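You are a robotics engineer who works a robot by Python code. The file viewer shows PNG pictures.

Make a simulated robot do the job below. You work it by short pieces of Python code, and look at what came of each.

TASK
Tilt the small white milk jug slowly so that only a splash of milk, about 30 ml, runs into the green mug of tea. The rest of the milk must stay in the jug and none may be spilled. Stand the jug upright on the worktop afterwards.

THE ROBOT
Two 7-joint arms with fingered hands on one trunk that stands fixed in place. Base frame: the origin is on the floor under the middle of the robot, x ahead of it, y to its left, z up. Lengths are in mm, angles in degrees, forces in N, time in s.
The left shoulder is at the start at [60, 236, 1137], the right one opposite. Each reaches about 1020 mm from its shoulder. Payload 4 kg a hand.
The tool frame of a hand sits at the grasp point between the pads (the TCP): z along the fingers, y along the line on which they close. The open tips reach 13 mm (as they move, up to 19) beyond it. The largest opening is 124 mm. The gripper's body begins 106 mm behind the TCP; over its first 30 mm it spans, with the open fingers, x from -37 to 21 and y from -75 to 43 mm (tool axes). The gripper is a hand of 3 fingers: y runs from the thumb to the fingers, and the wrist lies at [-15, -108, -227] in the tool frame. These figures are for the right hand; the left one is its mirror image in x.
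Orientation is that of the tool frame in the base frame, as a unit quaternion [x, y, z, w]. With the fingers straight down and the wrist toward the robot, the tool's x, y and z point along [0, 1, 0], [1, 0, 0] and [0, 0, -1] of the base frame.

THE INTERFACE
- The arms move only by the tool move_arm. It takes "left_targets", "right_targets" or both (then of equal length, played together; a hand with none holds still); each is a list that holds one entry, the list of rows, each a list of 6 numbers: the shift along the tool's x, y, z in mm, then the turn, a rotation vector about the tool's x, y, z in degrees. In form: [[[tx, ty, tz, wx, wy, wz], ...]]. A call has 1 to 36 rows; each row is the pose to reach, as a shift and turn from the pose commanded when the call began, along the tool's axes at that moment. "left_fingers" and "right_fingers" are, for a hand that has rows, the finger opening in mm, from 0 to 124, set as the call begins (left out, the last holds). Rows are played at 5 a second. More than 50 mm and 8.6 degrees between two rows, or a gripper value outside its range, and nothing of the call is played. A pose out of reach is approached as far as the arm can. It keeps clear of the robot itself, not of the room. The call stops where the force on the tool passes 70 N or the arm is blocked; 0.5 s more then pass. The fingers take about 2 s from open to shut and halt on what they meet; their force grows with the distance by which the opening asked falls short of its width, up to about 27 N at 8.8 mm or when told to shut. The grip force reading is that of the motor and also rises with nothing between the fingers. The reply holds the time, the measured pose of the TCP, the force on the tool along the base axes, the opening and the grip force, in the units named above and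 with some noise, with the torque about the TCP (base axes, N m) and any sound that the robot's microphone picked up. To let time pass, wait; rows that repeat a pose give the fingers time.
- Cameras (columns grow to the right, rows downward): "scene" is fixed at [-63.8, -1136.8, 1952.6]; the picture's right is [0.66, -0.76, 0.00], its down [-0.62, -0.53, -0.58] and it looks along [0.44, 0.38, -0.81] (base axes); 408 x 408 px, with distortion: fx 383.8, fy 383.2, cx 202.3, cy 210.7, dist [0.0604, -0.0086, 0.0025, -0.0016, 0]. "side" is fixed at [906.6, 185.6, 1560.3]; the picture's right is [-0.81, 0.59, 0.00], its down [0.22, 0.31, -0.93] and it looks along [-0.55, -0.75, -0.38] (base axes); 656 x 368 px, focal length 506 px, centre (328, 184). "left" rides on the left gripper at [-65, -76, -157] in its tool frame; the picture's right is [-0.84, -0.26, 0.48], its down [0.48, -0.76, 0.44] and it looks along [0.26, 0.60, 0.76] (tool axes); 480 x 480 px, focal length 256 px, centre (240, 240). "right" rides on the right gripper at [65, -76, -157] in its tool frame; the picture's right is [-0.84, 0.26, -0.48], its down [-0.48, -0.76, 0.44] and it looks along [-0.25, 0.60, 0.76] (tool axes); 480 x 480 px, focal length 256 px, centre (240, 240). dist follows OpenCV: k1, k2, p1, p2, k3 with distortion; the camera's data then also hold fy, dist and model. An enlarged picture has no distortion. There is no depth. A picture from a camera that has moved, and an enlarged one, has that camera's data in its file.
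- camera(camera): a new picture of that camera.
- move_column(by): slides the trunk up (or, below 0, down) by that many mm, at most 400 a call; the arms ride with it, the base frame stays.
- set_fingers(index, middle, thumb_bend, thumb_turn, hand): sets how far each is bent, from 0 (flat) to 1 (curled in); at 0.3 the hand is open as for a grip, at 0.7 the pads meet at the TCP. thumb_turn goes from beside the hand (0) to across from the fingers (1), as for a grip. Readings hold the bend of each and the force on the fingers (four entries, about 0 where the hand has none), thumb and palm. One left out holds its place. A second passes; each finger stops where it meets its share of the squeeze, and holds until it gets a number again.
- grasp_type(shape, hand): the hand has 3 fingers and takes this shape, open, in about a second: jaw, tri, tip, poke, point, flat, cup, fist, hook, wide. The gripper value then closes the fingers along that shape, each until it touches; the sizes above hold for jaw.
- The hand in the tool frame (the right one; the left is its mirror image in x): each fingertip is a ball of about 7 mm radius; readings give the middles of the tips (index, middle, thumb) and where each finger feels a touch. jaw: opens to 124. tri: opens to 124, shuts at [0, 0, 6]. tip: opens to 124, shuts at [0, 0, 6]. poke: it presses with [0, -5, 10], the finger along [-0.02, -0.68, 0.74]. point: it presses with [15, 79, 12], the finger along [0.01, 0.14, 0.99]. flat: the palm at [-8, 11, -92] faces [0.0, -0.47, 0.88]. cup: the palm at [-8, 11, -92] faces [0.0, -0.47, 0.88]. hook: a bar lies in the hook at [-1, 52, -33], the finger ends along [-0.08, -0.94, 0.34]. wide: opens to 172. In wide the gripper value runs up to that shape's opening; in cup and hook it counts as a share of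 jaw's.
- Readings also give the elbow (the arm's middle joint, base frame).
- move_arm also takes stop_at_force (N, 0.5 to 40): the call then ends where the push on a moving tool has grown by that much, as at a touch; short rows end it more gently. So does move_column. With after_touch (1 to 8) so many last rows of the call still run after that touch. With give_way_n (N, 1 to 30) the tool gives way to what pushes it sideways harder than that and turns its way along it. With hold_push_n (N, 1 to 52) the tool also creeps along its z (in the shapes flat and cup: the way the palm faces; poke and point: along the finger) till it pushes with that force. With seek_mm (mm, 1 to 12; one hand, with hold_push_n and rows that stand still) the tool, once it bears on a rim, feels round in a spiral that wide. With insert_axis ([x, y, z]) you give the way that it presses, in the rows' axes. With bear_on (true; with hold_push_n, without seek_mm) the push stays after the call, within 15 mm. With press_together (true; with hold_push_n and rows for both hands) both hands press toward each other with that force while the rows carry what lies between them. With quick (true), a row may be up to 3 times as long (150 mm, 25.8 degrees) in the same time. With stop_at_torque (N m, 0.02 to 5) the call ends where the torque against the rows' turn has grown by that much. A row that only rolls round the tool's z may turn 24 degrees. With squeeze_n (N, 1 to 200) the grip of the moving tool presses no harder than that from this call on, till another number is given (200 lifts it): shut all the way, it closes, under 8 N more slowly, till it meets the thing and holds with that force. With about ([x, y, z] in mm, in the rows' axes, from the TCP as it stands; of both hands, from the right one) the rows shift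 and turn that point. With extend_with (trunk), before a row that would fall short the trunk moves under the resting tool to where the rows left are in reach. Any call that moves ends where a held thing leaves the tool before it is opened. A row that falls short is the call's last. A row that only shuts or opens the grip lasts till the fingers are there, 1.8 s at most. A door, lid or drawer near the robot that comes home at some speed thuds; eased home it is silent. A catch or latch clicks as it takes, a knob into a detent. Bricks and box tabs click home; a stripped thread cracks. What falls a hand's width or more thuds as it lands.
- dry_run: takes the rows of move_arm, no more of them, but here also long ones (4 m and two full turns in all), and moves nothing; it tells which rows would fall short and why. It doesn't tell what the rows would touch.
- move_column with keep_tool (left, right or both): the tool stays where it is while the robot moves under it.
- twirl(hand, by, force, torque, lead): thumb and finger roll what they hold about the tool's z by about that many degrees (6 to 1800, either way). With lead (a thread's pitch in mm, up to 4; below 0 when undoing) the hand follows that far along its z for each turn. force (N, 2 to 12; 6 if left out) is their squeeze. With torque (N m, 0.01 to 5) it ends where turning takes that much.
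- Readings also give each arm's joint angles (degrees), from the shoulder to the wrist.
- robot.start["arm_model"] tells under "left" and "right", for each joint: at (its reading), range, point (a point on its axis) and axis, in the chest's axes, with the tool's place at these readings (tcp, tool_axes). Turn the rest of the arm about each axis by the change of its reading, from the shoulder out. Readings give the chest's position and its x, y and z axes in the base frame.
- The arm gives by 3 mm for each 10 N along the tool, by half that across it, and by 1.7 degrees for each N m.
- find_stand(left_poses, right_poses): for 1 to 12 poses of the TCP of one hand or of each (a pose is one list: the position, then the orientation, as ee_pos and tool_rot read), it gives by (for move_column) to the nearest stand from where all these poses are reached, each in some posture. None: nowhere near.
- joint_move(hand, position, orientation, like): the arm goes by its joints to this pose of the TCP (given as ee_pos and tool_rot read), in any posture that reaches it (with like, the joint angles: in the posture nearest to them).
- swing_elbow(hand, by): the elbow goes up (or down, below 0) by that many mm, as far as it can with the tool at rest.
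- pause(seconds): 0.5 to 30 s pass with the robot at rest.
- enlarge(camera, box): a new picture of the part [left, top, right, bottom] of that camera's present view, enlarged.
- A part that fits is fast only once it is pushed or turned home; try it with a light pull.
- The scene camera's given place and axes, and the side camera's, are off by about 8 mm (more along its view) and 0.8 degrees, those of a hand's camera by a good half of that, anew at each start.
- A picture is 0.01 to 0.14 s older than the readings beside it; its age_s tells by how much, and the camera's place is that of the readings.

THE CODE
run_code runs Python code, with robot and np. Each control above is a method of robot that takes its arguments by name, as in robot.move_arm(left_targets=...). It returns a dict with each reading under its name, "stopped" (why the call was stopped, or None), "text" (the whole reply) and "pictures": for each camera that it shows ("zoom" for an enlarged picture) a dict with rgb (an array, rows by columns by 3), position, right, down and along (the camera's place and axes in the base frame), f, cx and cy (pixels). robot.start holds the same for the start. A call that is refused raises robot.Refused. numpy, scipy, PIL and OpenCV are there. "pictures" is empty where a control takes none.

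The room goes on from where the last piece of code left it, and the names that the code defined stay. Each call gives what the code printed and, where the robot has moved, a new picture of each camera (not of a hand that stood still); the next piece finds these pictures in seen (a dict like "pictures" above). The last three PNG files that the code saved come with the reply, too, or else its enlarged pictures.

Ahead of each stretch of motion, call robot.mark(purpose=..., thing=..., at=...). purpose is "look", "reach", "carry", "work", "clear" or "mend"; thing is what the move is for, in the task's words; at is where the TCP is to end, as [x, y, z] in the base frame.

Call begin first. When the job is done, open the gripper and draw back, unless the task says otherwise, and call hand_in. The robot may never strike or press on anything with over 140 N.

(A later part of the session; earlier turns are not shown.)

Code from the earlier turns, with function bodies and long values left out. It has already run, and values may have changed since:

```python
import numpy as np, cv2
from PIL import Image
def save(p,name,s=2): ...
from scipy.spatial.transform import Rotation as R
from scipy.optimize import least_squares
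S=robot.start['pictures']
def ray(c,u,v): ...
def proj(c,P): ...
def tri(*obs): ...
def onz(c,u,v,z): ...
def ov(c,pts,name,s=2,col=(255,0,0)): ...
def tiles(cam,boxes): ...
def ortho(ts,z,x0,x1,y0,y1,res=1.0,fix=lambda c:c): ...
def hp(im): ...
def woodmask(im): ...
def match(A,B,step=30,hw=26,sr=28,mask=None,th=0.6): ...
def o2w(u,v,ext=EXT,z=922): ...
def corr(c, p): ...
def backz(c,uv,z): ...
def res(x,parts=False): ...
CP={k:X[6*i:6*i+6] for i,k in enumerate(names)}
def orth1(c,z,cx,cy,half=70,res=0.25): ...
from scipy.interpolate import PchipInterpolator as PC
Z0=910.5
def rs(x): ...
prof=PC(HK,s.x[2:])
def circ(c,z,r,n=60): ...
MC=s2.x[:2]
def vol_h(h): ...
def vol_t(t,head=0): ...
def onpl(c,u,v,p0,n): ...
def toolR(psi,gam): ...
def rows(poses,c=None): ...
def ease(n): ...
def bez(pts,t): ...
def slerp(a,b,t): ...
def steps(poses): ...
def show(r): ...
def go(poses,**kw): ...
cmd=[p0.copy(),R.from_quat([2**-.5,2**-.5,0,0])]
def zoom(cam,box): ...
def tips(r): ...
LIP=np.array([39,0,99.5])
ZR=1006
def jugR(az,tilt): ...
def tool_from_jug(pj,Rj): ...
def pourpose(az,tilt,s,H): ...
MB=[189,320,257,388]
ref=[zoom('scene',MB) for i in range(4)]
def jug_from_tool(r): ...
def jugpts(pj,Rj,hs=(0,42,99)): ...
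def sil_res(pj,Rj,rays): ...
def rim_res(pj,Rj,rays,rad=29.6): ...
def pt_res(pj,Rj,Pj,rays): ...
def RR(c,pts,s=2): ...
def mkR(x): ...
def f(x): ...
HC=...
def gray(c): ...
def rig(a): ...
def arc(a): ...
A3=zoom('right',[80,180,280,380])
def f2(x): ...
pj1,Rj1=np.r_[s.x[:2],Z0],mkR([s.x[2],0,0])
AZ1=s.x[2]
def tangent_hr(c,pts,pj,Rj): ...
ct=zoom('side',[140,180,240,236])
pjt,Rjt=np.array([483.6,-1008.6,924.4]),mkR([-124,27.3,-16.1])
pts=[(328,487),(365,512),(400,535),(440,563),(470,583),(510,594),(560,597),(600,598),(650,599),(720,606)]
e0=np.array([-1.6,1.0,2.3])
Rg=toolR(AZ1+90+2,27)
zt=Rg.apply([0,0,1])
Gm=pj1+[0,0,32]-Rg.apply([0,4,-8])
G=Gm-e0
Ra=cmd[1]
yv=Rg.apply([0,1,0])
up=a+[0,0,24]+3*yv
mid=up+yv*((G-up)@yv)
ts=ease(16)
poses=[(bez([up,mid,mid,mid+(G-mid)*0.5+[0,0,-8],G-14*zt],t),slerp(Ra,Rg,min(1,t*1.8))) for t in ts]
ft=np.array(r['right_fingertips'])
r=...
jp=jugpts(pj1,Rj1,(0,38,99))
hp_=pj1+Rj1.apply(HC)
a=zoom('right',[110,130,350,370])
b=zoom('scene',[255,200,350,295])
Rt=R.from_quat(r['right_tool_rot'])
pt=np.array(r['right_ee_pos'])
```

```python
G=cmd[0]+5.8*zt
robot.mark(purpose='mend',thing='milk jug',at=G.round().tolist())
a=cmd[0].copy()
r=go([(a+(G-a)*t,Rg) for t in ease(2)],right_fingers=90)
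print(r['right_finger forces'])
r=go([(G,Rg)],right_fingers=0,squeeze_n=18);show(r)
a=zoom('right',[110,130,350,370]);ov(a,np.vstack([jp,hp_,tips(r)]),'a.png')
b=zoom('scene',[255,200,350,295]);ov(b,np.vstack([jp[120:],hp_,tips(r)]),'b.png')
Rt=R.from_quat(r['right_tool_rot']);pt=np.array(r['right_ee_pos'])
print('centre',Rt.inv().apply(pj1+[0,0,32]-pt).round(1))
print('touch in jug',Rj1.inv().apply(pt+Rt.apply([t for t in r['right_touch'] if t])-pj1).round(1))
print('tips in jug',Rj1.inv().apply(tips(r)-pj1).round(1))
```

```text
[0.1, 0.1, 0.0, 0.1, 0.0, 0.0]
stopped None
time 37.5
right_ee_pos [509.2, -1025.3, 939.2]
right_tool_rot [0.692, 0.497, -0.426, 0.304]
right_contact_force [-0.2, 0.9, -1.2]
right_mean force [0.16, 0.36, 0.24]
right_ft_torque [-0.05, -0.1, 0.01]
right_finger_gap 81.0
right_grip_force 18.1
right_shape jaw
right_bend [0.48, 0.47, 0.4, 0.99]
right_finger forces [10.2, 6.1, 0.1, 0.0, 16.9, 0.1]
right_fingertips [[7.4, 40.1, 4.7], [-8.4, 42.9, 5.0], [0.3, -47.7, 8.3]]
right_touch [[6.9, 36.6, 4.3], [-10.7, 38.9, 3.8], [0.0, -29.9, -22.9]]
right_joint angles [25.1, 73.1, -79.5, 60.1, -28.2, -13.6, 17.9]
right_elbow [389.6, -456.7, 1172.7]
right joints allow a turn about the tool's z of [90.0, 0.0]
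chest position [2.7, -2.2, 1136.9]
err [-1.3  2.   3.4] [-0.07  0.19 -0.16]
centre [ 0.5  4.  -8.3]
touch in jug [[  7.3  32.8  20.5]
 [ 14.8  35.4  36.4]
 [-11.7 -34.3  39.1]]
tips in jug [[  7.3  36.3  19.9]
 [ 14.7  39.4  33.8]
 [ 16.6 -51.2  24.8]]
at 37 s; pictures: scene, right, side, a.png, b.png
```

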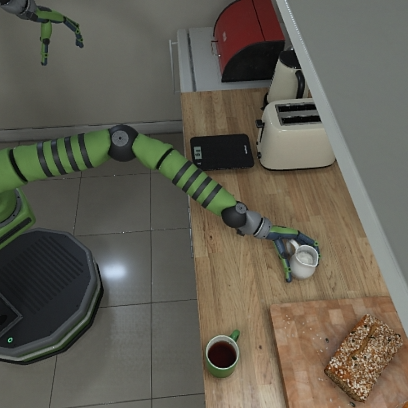

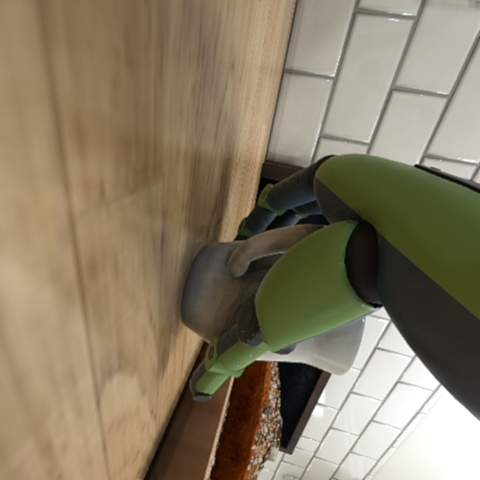

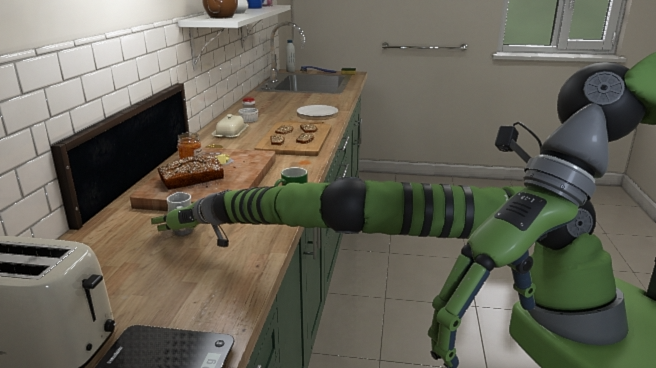

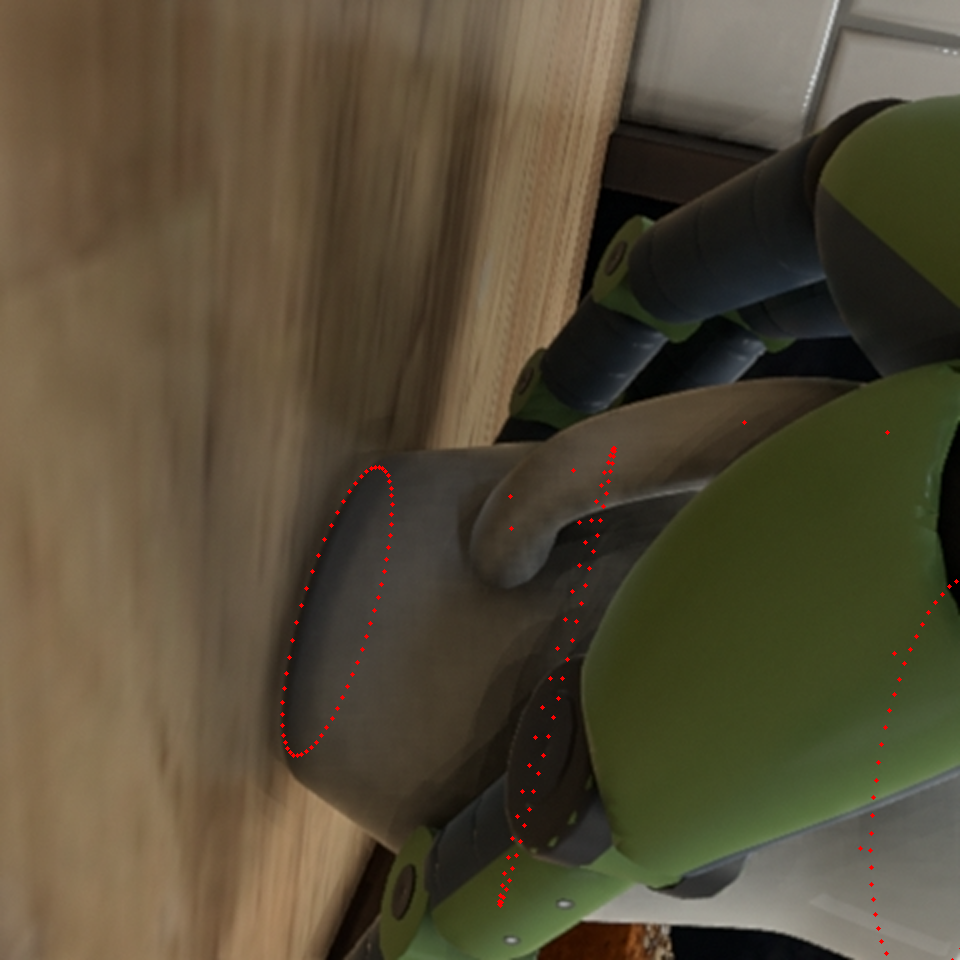

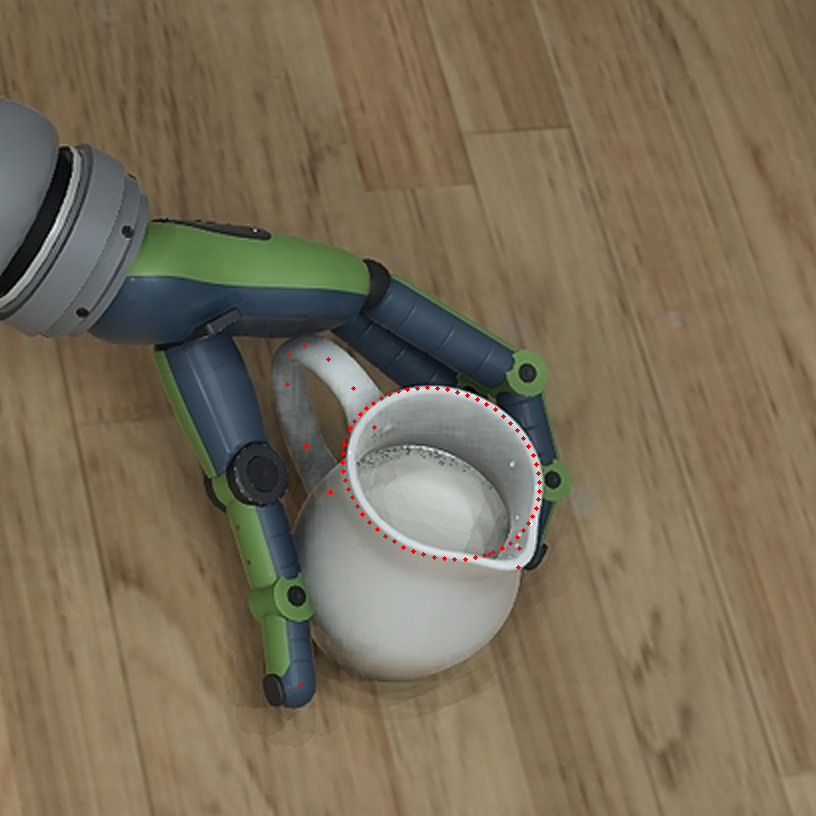

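```python
HB=[110,130,390,410]
h0=zoom('right',HB);rg=r
a=cmd[0].copy();L1=a+[0,0,9]
robot.mark(purpose='carry',thing='milk jug',at=L1.round().tolist())
r=go([(a+(L1-a)*t,Rg) for t in ease(4)]);show(r)
h1=zoom('right',HB)
r=robot.pause(seconds=3);show(r)
h2=zoom('right',HB)
Image.fromarray(np.hstack([np.dstack([gray(h0),gray(h1),gray(h1)]),np.dstack([gray(h1),gray(h2),gray(h2)])])).resize((1536,768)).save('a.png')
```

```text
stopped None
time 38.8
right_ee_pos [508.2, -1026.9, 946.2]
right_tool_rot [0.692, 0.497, -0.427, 0.304]
right_contact_force [0.6, -0.1, -3.9]
right_ft_torque [-0.02, 0.04, 0.0]
right_finger_gap 80.6
right_grip_force 18.2
right_shape jaw
right_bend [0.49, 0.47, 0.4, 0.99]
right_finger forces [12.2, 7.8, 0.0, 0.0, 19.2, 0.0]
right_fingertips [[7.4, 40.1, 4.7], [-8.4, 42.9, 5.0], [-0.1, -49.1, 6.9]]
right_touch [[7.9, 36.1, 3.9], [-9.4, 38.4, 3.9], [0.7, -30.5, -22.8]]
right_joint angles [24.8, 71.8, -78.7, 60.5, -29.6, -13.4, 17.6]
right_elbow [388.3, -458.3, 1178.4]
right joints allow a turn about the tool's z of [90.0, 0.0]
chest position [2.6, -1.7, 1137.1]
err [-2.3  0.4  1.4] [-0.12  0.27 -0.2 ]
stopped None
time 41.8
right_ee_pos [508.3, -1027.0, 946.2]
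right_tool_rot [0.692, 0.497, -0.427, 0.304]
right_contact_force [0.8, -0.6, -3.2]
right_mean force [-0.04, -0.13, -4.03]
right_ft_torque [-0.03, -0.01, 0.03]
right_finger_gap 80.2
right_grip_force 18.4
right_shape jaw
right_bend [0.48, 0.47, 0.41, 0.99]
right_finger forces [11.7, 7.0, 0.0, 0.0, 18.0, 0.0]
right_fingertips [[7.4, 40.1, 4.7], [-8.4, 42.9, 5.0], [1.0, -49.2, 7.2]]
right_touch [[6.6, 36.5, 3.9], [-9.0, 37.7, 5.0], [1.2, -30.4, -23.1]]
right_joint angles [24.9, 71.8, -78.7, 60.4, -29.6, -13.4, 17.6]
right_elbow [388.3, -458.3, 1178.4]
chest position [2.6, -1.7, 1137.1]
err [-2.2  0.3  1.4] [-0.12  0.27 -0.2 ]
at 42 s; pictures: scene, right, side, a.png
```

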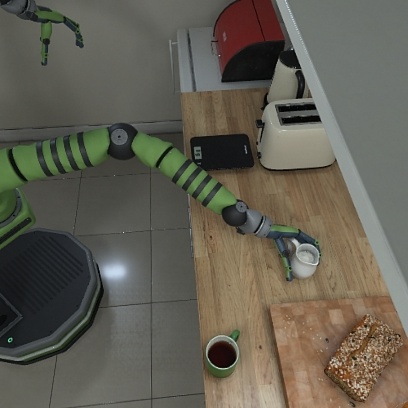

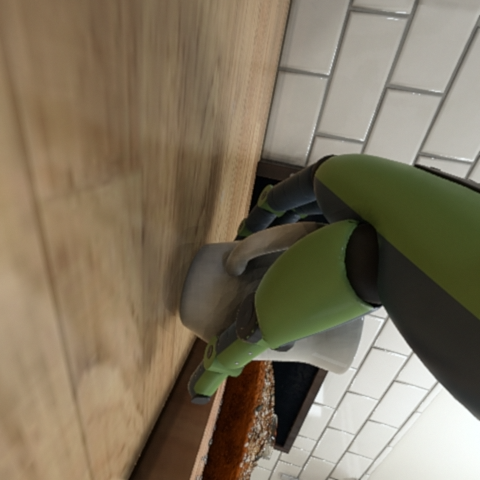

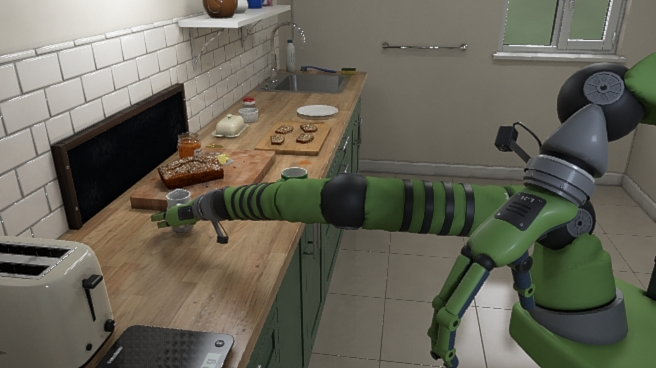

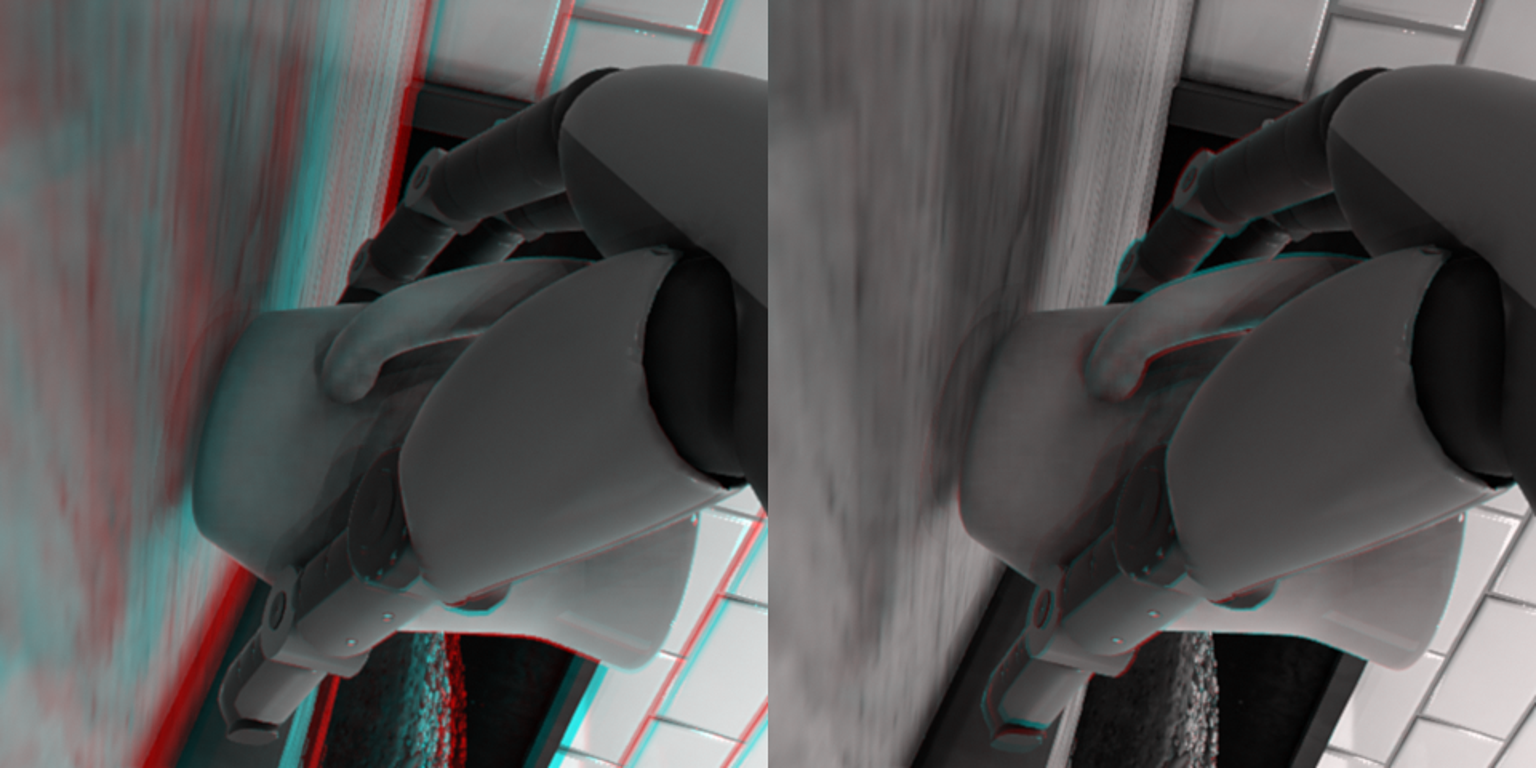

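```python
r=go([(L1,Rg)]*10,right_fingers=0,squeeze_n=26);show(r)
h3=zoom('right',HB)
def flow(a,b,pts,hw=28,sr=14):
    A=cv2.GaussianBlur(gray(a),(0,0),1).astype(np.float32);B=cv2.GaussianBlur(gray(b),(0,0),1).astype(np.float32);out=[]
    for u,v in pts:
        m=cv2.matchTemplate(B[v-hw-sr:v+hw+sr+1,u-hw-sr:u+hw+sr+1],A[v-hw:v+hw+1,u-hw:u+hw+1],cv2.TM_CCOEFF_NORMED)
        j,i=np.unravel_index(m.argmax(),m.shape);out.append((int(i-sr),int(j-sr),round(float(m.max()),2)))
    return out
PT=[(215,232),(135,330),(405,400),(160,205)]
print(flow(h0,h1,PT),flow(h1,h2,PT),flow(h2,h3,PT),sep='\n')
Image.fromarray(np.dstack([gray(h2),gray(h3),gray(h3)])).resize((960,960)).save('a.png')
b=zoom('scene',[255,200,350,295]);save(b,'b.png')
```

```text
stopped None
time 43.8
right_ee_pos [508.3, -1027.0, 946.2]
right_tool_rot [0.692, 0.497, -0.427, 0.304]
right_contact_force [-0.1, 0.3, -3.5]
right_mean force [0.12, -0.1, -4.05]
right_ft_torque [0.0, 0.07, -0.02]
right_finger_gap 79.7
right_grip_force 25.6
right_shape jaw
right_bend [0.49, 0.47, 0.4, 0.99]
right_finger forces [17.0, 9.3, 0.0, 0.0, 25.4, 0.0]
right_fingertips [[7.2, 39.2, 5.6], [-7.9, 42.7, 4.5], [0.4, -46.4, 8.0]]
right_touch [[7.5, 36.2, 4.6], [-8.9, 37.9, 3.6], [-0.2, -30.2, -23.4]]
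right_joint angles [24.9, 71.8, -78.7, 60.4, -29.6, -13.4, 17.6]
right_elbow [388.3, -458.3, 1178.4]
right joints allow a turn about the tool's z of [90.0, 0.0]
chest position [2.6, -1.7, 1137.1]
err [-2.2  0.3  1.4] [-0.12  0.27 -0.2 ]
[(-1, 0, 0.97), (-14, -11, 0.88), (-5, -2, 0.9), (-14, 2, 0.68)]
[(-2, -2, 0.97), (-1, 0, 1.0), (0, 0, 1.0), (0, 0, 1.0)]
[(2, 2, 0.98), (0, 1, 0.99), (1, -1, 0.99), (0, 1, 1.0)]
at 44 s; pictures: scene, side, a.png, b.png
```

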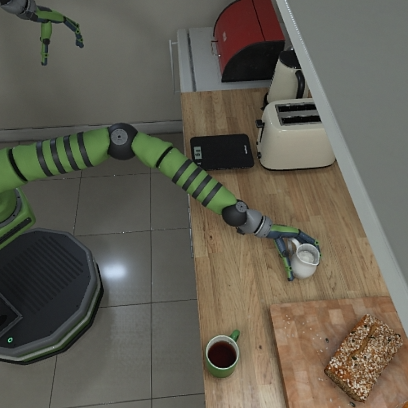

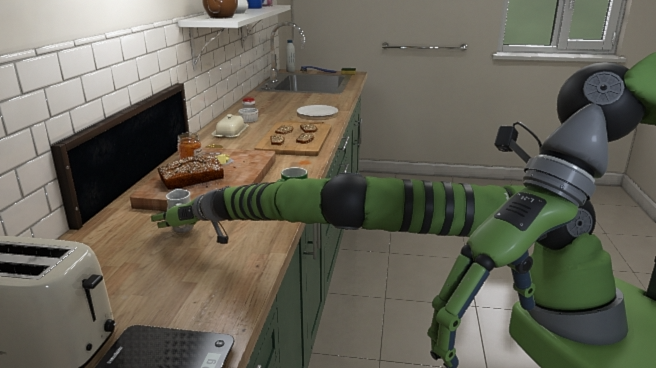

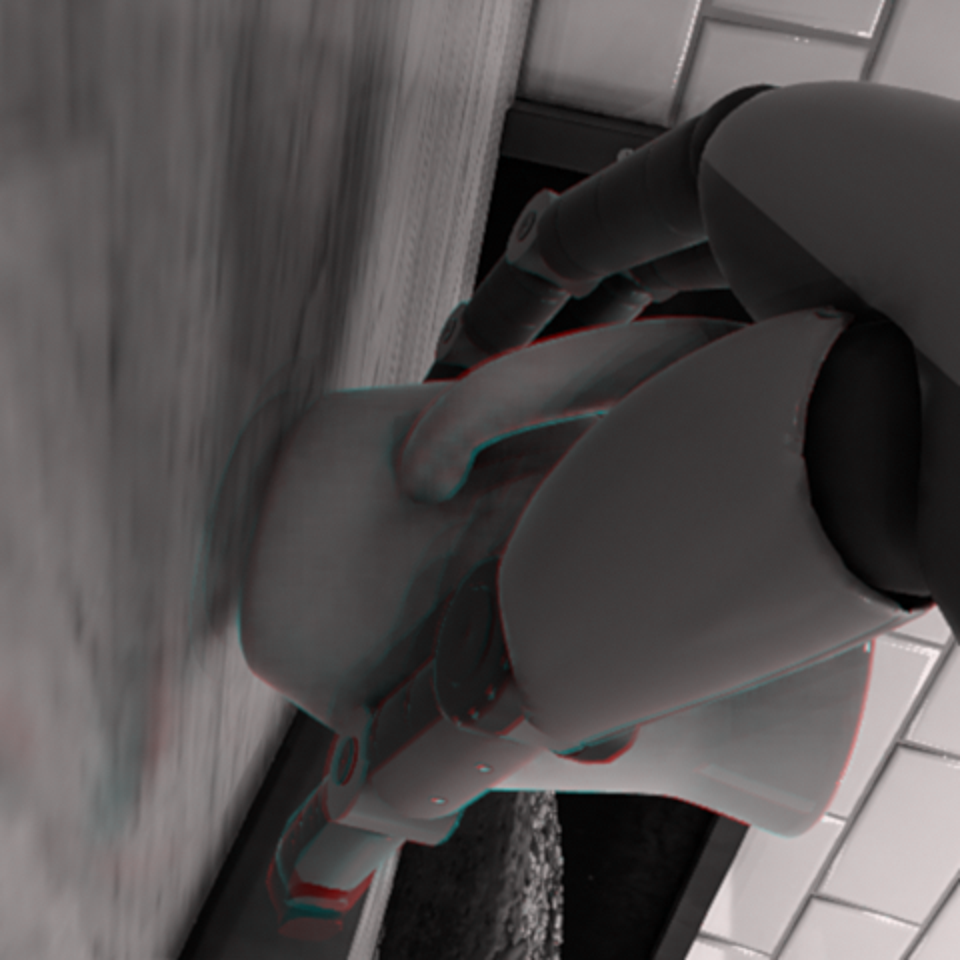

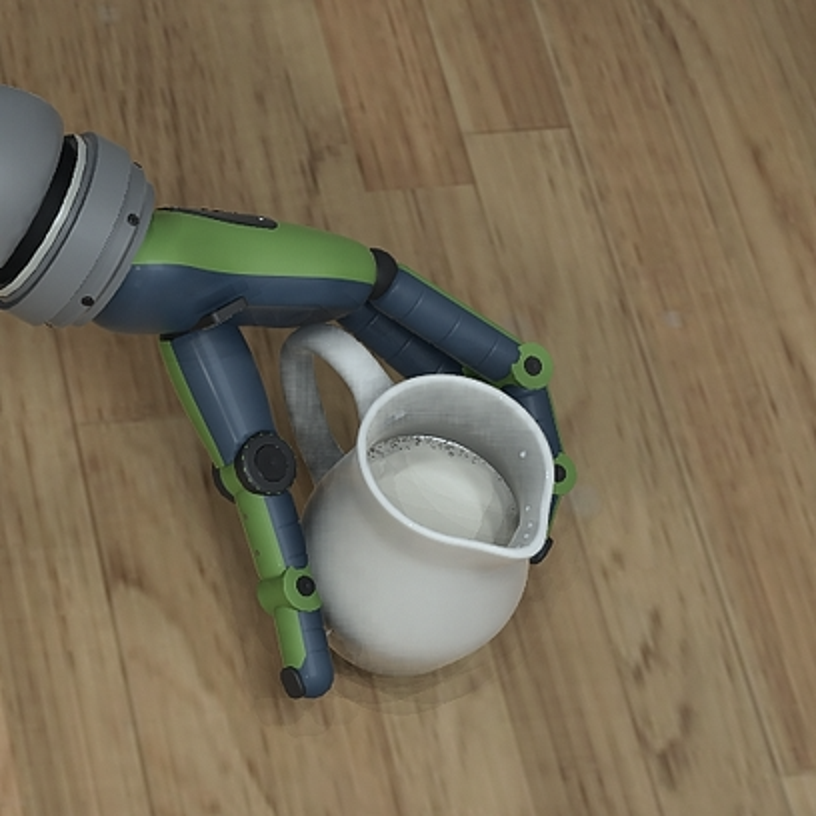

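```python
silr=RR(b,[(303,560),(312,505),(335,468),(330,640),(395,675),(460,661),(510,618),(527,570)])+RR(h3,[(330,393),(400,385),(275,470),(239,600),(250,668),(320,715),(520,791),(640,793)])
rimr=RR(b,[(361,445),(374,410),(408,386),(450,378),(500,392),(535,425),(551,470),(378,495),(415,527)])
tipr=RR(b,[(529,553)])
s=least_squares(f,[515,-1020,917,-111,0,0],loss='soft_l1');print(s.x.round(1),s.fun.round(1))
pjh,Rjh=s.x[:3],mkR(s.x[3:])
# prior: it was picked up upright
Rt=R.from_quat(r['right_tool_rot']);pt=np.array(r['right_ee_pos'])
def f3(x):return np.r_[f(x),x[4]/0.7,x[5]/0.7,(x[2]-917.5)/0.7]
s=least_squares(f3,s.x,loss='soft_l1');print(s.x.round(1));pjh,Rjh=s.x[:3],mkR(s.x[3:])
rel=[Rjh.inv().apply(pt-pjh),Rjh.inv()*Rt];print(rel[0])
ERR=pt-cmd[0];RERR=Rt*cmd[1].inv()
sc=corr(S['scene'],CP['scene'])
print('board corner',onz(sc,270.8,305,951),onz(sc,390,297,951),onz(sc,285,405,951))
def cmd_from_jug(pj,Rj):
    p,q=tool_from_jug(pj,Rj);return (p-ERR,RERR.inv()*q)
def jugpose(az,tilt,s,H):
    Rj=jugR(az,tilt);a=np.radians(az)
    return np.array([MC[0]+s*np.cos(a),MC[1]+s*np.sin(a),ZR+H])-Rj.apply(LIP),Rj
JP=np.vstack([circ((0,0),h,prof(h),36) for h in range(0,100,3)]+[LIP[None]])
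FPt=np.array([[7,40,12],[-8,43,12],[0,-47,15],[14,40,5],[7,-47,8],[18,58,-12],[9,-42,-20],[80,-76,-150],[65,-76,-135]])
def clear(pj,Rj):
    p,q=tool_from_jug(pj,Rj);P=np.vstack([pj+Rj.apply(JP),p+q.apply(FPt)])
    dm=np.hypot(np.maximum(np.linalg.norm(P[:,:2]-MC,axis=1)-40,0),np.maximum(P[:,2]-ZR,0)).min()
    bc=onz(sc,270.8,305,951);u=((P[:,0]-bc[0])+(P[:,1]-bc[1]))/2**.5;w=((P[:,0]-bc[0])-(P[:,1]-bc[1]))/2**.5
    db=np.sqrt(np.maximum(u,0)**2+np.maximum(-w,0)**2+np.maximum(P[:,2]-952,0)**2).min()
    return round(dm,1),round(db,1)
AZ=-114
for t,s_,H in [(25,-32,58),(30,-22,52),(36,-12,44),(40,-10,38),(44,-10,33),(48,-10,29),(52,-10,26),(56,-10,24)]: print(t,s_,H,clear(*jugpose(AZ,t,s_,H)),jugpose(AZ,t,s_,H)[0].round())
```

```text
[  514.4 -1022.5   919.   -113.2    -1.2    -1.4] [-0.8 -0.7 -0.2 -0.6 -0.4 -0.1 -0.2 -0.8  0.1 -0.2  0.3  0.9  1.7  0.7
  0.9  0.9  0.2 -0.2 -0.4  0.7  1.4  0.7  0.3  0.3  0.4  0.1 -0.1  0.1]
[ 5.1540e+02 -1.0222e+03  9.1850e+02 -1.1270e+02 -7.0000e-01 -1.0000e+00]
[ 7.48178505 -5.15881586 27.51128174]
board corner [  358.51431197 -1019.56627966   951.        ] [  585.53981806 -1249.19191066   951.        ] [  181.58397033 -1177.85224967   951.        ]
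25 -32 58 (np.float64(19.1), np.float64(150.7)) [ 211. -904.  990.]
30 -22 52 (np.float64(12.5), np.float64(148.2)) [ 210. -907.  991.]
36 -12 44 (np.float64(5.8), np.float64(145.7)) [ 208. -910.  992.]
40 -10 38 (np.float64(4.9), np.float64(145.4)) [ 209. -909.  993.]
44 -10 33 (np.float64(5.6), np.float64(146.0)) [ 210. -906.  995.]
48 -10 29 (np.float64(6.5), np.float64(147.0)) [ 212. -903.  997.]
52 -10 26 (np.float64(7.6), np.float64(148.3)) [ 212. -901. 1001.]
56 -10 24 (np.float64(9.0), np.float64(149.9)) [ 213. -899. 1007.]
at 44 s; pictures: none, as the robot has not moved
```

```python
pe,Re=jugpose(AZ,25,-30,60)
jps=[(bez([pjh,pjh+[-10,10,65],pe+[70,15,14],pe],t),slerp(Rjh,Re,np.clip((t-0.3)/0.7,0,1)**1.5)) for t in ease(24)]
print([clear(*j) for j in jps[::2]])
poses=[cmd_from_jug(*j) for j in jps];print(steps(poses))
d=robot.dry_run(right_targets=[rows(poses+[cmd_from_jug(*jugpose(AZ,t,-12,32)) for t in (40,50,58)])]);print(d['text'])
if 'every row' in d['text'] and min(min(clear(*j)) for j in jps)>15:
    robot.mark(purpose='carry',thing='milk jug',at=poses[-1][0].round().tolist())
    r=go(poses);show(r)
    h4=zoom('right',HB);print(flow(h3,h4,PT))
    Image.fromarray(np.dstack([gray(h3),gray(h4),gray(h4)])).resize((960,960)).save('a.png')
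    pj,Rj=jug_from_tool(r)
    b=zoom('scene',[170,285,270,385]);ov(b,np.vstack([jugpts(pj,Rj,(99,)),tips(r)]),'b.png')
```

```text
[(np.float64(253.3), np.float64(67.9)), (np.float64(251.3), np.float64(67.5)), (np.float64(243.5), np.float64(65.9)), (np.float64(225.0), np.float64(63.7)), (np.float64(193.2), np.float64(61.2)), (np.float64(151.0), np.float64(55.7)), (np.float64(107.0), np.float64(61.4)), (np.float64(73.3), np.float64(90.5)), (np.float64(54.7), np.float64(118.0)), (np.float64(36.0), np.float64(137.4)), (np.float64(24.8), np.float64(147.1)), (np.float64(18.9), np.float64(150.4))]
(np.float64(28.933959282788937), np.float64(2.514327948688864))
every row is in reach
right fingertips at the last pose, as now bent (base frame): [[238.0, -927.0, 1024.0], [235.0, -943.0, 1026.0], [157.0, -902.0, 1016.0]]
stopped None
time 49.0
right_ee_pos [198.0, -920.7, 1014.8]
right_tool_rot [0.784, 0.532, -0.251, 0.199]
right_contact_force [0.3, -0.6, -4.1]
right_ft_torque [-0.01, 0.01, -0.03]
right_finger_gap 80.8
right_grip_force 26.6
right_shape jaw
right_bend [0.47, 0.46, 0.41, 0.99]
right_finger forces [20.5, 12.3, 0.0, 0.0, 31.4, 0.0]
right_fingertips [[7.6, 41.7, 5.5], [-8.6, 43.9, 5.9], [0.0, -47.0, 6.5]]
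right_touch [[8.1, 38.7, 4.8], [-8.9, 40.0, 5.2], [-0.1, -27.3, -22.9]]
right_joint angles [22.1, 41.3, -86.4, 104.7, -62.2, -53.5, 27.1]
right_elbow [291.1, -465.3, 1368.2]
right joints allow a turn about the tool's z of [260.0, -290.0]
chest position [0.4, -1.9, 1137.3]
err [-2.4 -0.2  2.2] [ 0.08  0.01 -0.21]
[(11, -11, 0.69), (-14, 14, -0.22), (-2, -7, 0.8), (14, 13, -0.13)]
at 50 s; pictures: scene, right, side, a.png, b.png
```

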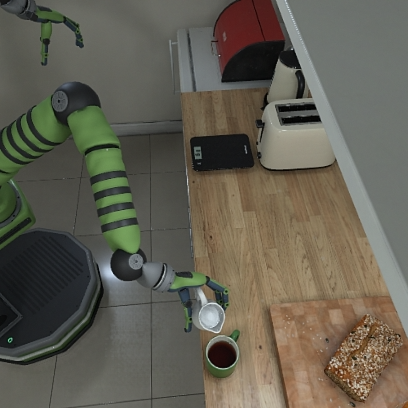

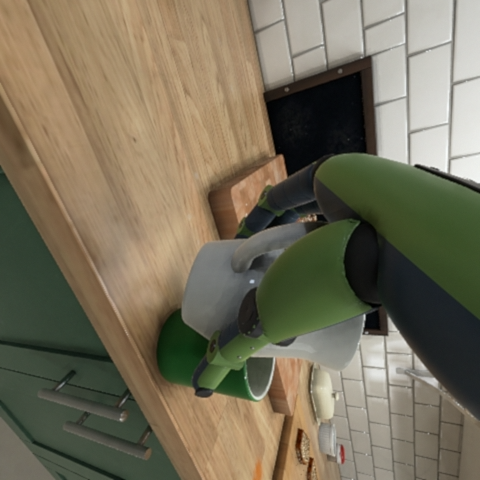

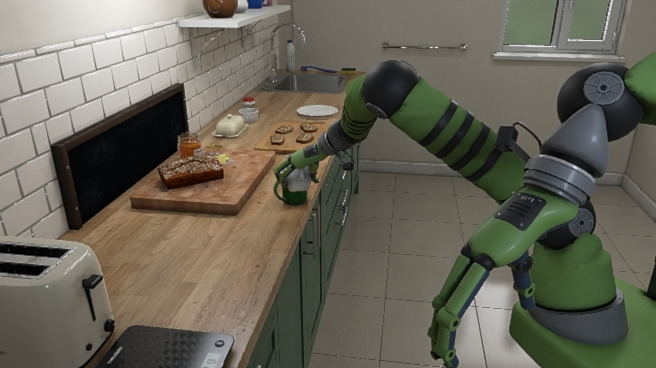

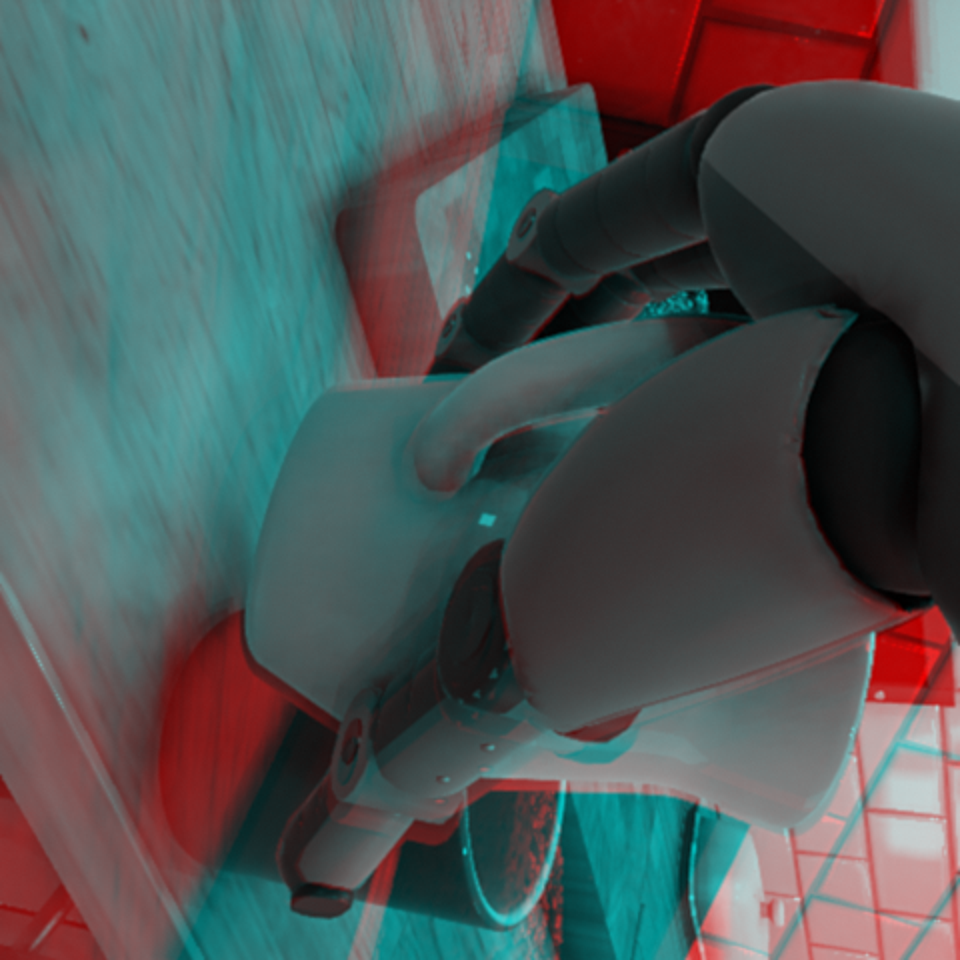

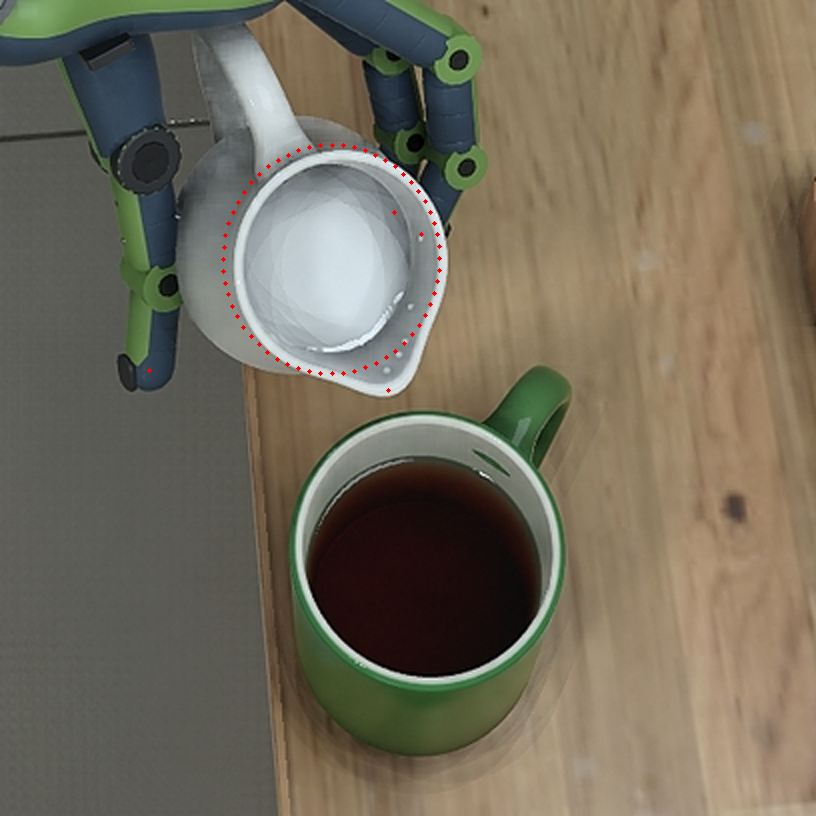

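```python
silr=RR(b,[(178,240),(195,160),(190,300),(240,358),(310,116),(360,130)])+RR(h4,[(335,383),(400,378),(280,460),(246,600),(257,660),(320,705),(520,779),(650,784)])
rimr=RR(b,[(238,270),(250,205),(290,168),(340,155),(395,170),(432,210),(444,265),(262,335)])
tipr=RR(b,[(387,390)])
s=least_squares(f,[*pj,AZ,25,0],loss='soft_l1');print(s.x.round(1),s.fun.round(1));print(pj.round(1),Rj.as_euler('ZYX',degrees=True).round(1))
pjh,Rjh=s.x[:3],mkR(s.x[3:]);print('lip',pjh+Rjh.apply(LIP),(pj+Rj.apply(LIP)))
# mug seen by the hand camera
hz=zoom('right',[220,310,380,470]);ov(hz,np.vstack([circ(MC,1005,40),circ(MC,Z0+1,38),jugpts(pjh,Rjh,(99,))]),'a.png')
# unwrapped inner wall of the mug
def unwrap(c,r_=35.3,a0=-70,a1=130,h0=50,h1=96,da=0.5,dh=0.1):
    A,H=np.meshgrid(np.radians(np.arange(a0,a1,da)),np.arange(h1,h0,-dh))
    P=np.stack([MC[0]+r_*np.cos(A.ravel()),MC[1]+r_*np.sin(A.ravel()),Z0+H.ravel()],1)
    uv=proj(c,P).astype(np.float32)-0.5
    return cv2.remap(c['rgb'],uv[:,0].reshape(A.shape),uv[:,1].reshape(A.shape),cv2.INTER_CUBIC)
m1=zoom('scene',MB)
U=np.hstack([unwrap(ref[0]),unwrap(m1)]).copy()
for h in range(55,96,5): U[int((96-h)*10),::8]=(255,0,0)
save(U,'b.png',1.6)
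```

```text
[ 211.5 -903.7  992.2 -117.1   27.4   -2.4] [-1.8  0.5 -1.6 -0.6  0.4  1.1 -0.2 -0.5  0.1  0.2  0.8  0.7  1.   1.2
 -0.1  0.7 -0.2 -0.6 -0.1  0.6  0.8  0.3  0.6 -0.3  0.1]
[ 210.3 -905.9  993.1] [-113.9   25.3    0.2]
lip [ 178.75822101 -977.18751088 1062.56083937] [ 178.4777126  -976.86768584 1066.43775919]
at 50 s; pictures: a.png, b.png
```

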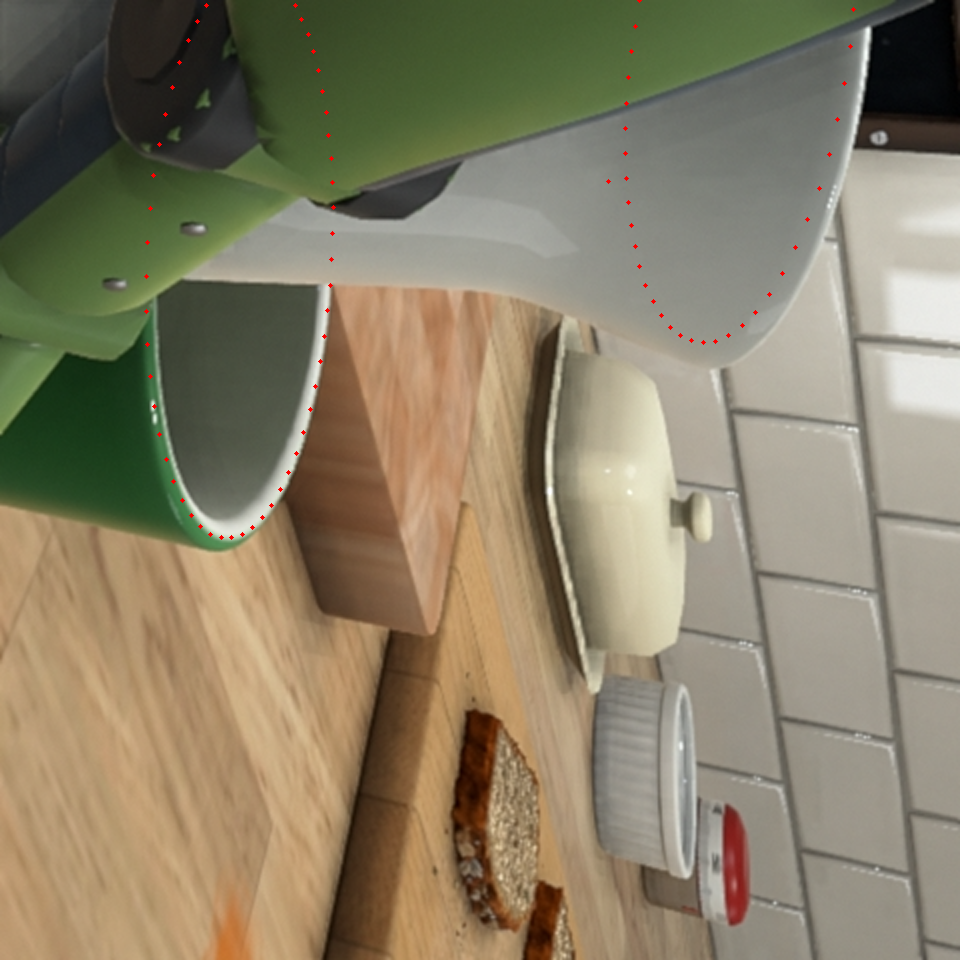

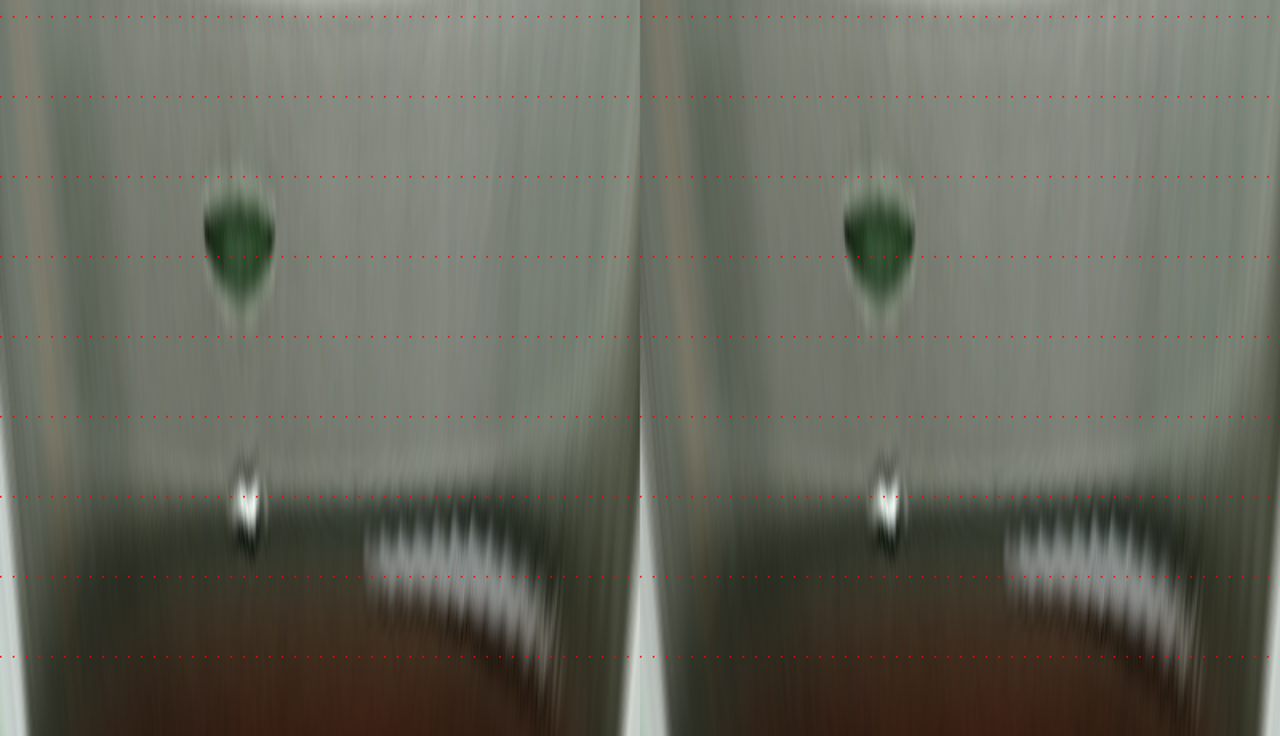

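```python
TK=[25,32,38,44,50,56,62];SK=[-30,-20,-14,-12,-12,-12,-12];HKK=[60,52,45,38,32,28,25]
fs,fh=PC(TK,SK),PC(TK,HKK)
def at(t): return jugpose(AZ,t,float(fs(t)),float(fh(t)))
print([(t,clear(*at(t))[0]) for t in range(25,62,3)])
TILT=[25]
def tilt_to(t,n,hold=0):
    t0=TILT[0];poses=[cmd_from_jug(*at(t0+(t-t0)*e)) for e in ease(n)];poses+=[poses[-1]]*hold
    r=go(poses)
    if not r['stopped']: TILT[0]=t
    return r
def look(r,hprev=None):
    h=zoom('right',HB);pj,Rj=jug_from_tool(r)
    if hprev is not None: Image.fromarray(np.dstack([gray(hprev),gray(h),gray(h)])).resize((960,960)).save('a.png')
    b=zoom('scene',[180,300,260,380]);ov(b,np.vstack([jugpts(pj,Rj,(99,))[::3],pj+Rj.apply(LIP)]),'b.png')
    print('jug',Rj.as_euler('ZYX',degrees=True).round(1),'lip',(pj+Rj.apply(LIP)).round(1))
    return h
robot.mark(purpose='work',thing='milk jug',at=cmd_from_jug(*at(38))[0].round().tolist())
r=tilt_to(38,14);show(r)
h5=look(r,h4)
```

```text
[(25, np.float64(18.1)), (28, np.float64(15.4)), (31, np.float64(13.3)), (34, np.float64(11.3)), (37, np.float64(9.9)), (40, np.float64(9.6)), (43, np.float64(9.7)), (46, np.float64(10.4)), (49, np.float64(10.9)), (52, np.float64(11.9)), (55, np.float64(12.7)), (58, np.float64(13.7)), (61, np.float64(14.7))]
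stopped None
time 52.4
right_ee_pos [197.1, -925.8, 1015.3]
right_tool_rot [0.81, 0.546, -0.16, 0.14]
right_contact_force [0.2, 0.0, -4.3]
right_ft_torque [0.01, 0.03, -0.02]
right_finger_gap 80.9
right_grip_force 26.2
right_shape jaw
right_bend [0.47, 0.46, 0.41, 0.99]
right_finger forces [20.6, 12.6, 0.1, 0.0, 31.1, 0.0]
right_fingertips [[7.6, 41.7, 5.5], [-8.6, 43.9, 5.9], [0.0, -47.0, 6.5]]
right_touch [[8.2, 38.0, 4.3], [-8.2, 39.9, 4.5], [-0.1, -27.0, -23.6]]
right_joint angles [30.4, 39.5, -82.1, 94.9, -77.5, -59.3, 46.5]
right_elbow [260.3, -491.5, 1364.8]
right joints allow a turn about the tool's z of [250.0, -290.0]
chest position [0.4, -1.9, 1137.3]
err [-1.   0.1  3.1] [ 0.07  0.27 -0.16]
jug [-1.14e+02  3.82e+01 -1.00e-01] lip [ 173.7 -991.2 1052.4]
at 53 s; pictures: scene, right, side, a.png, b.png
```

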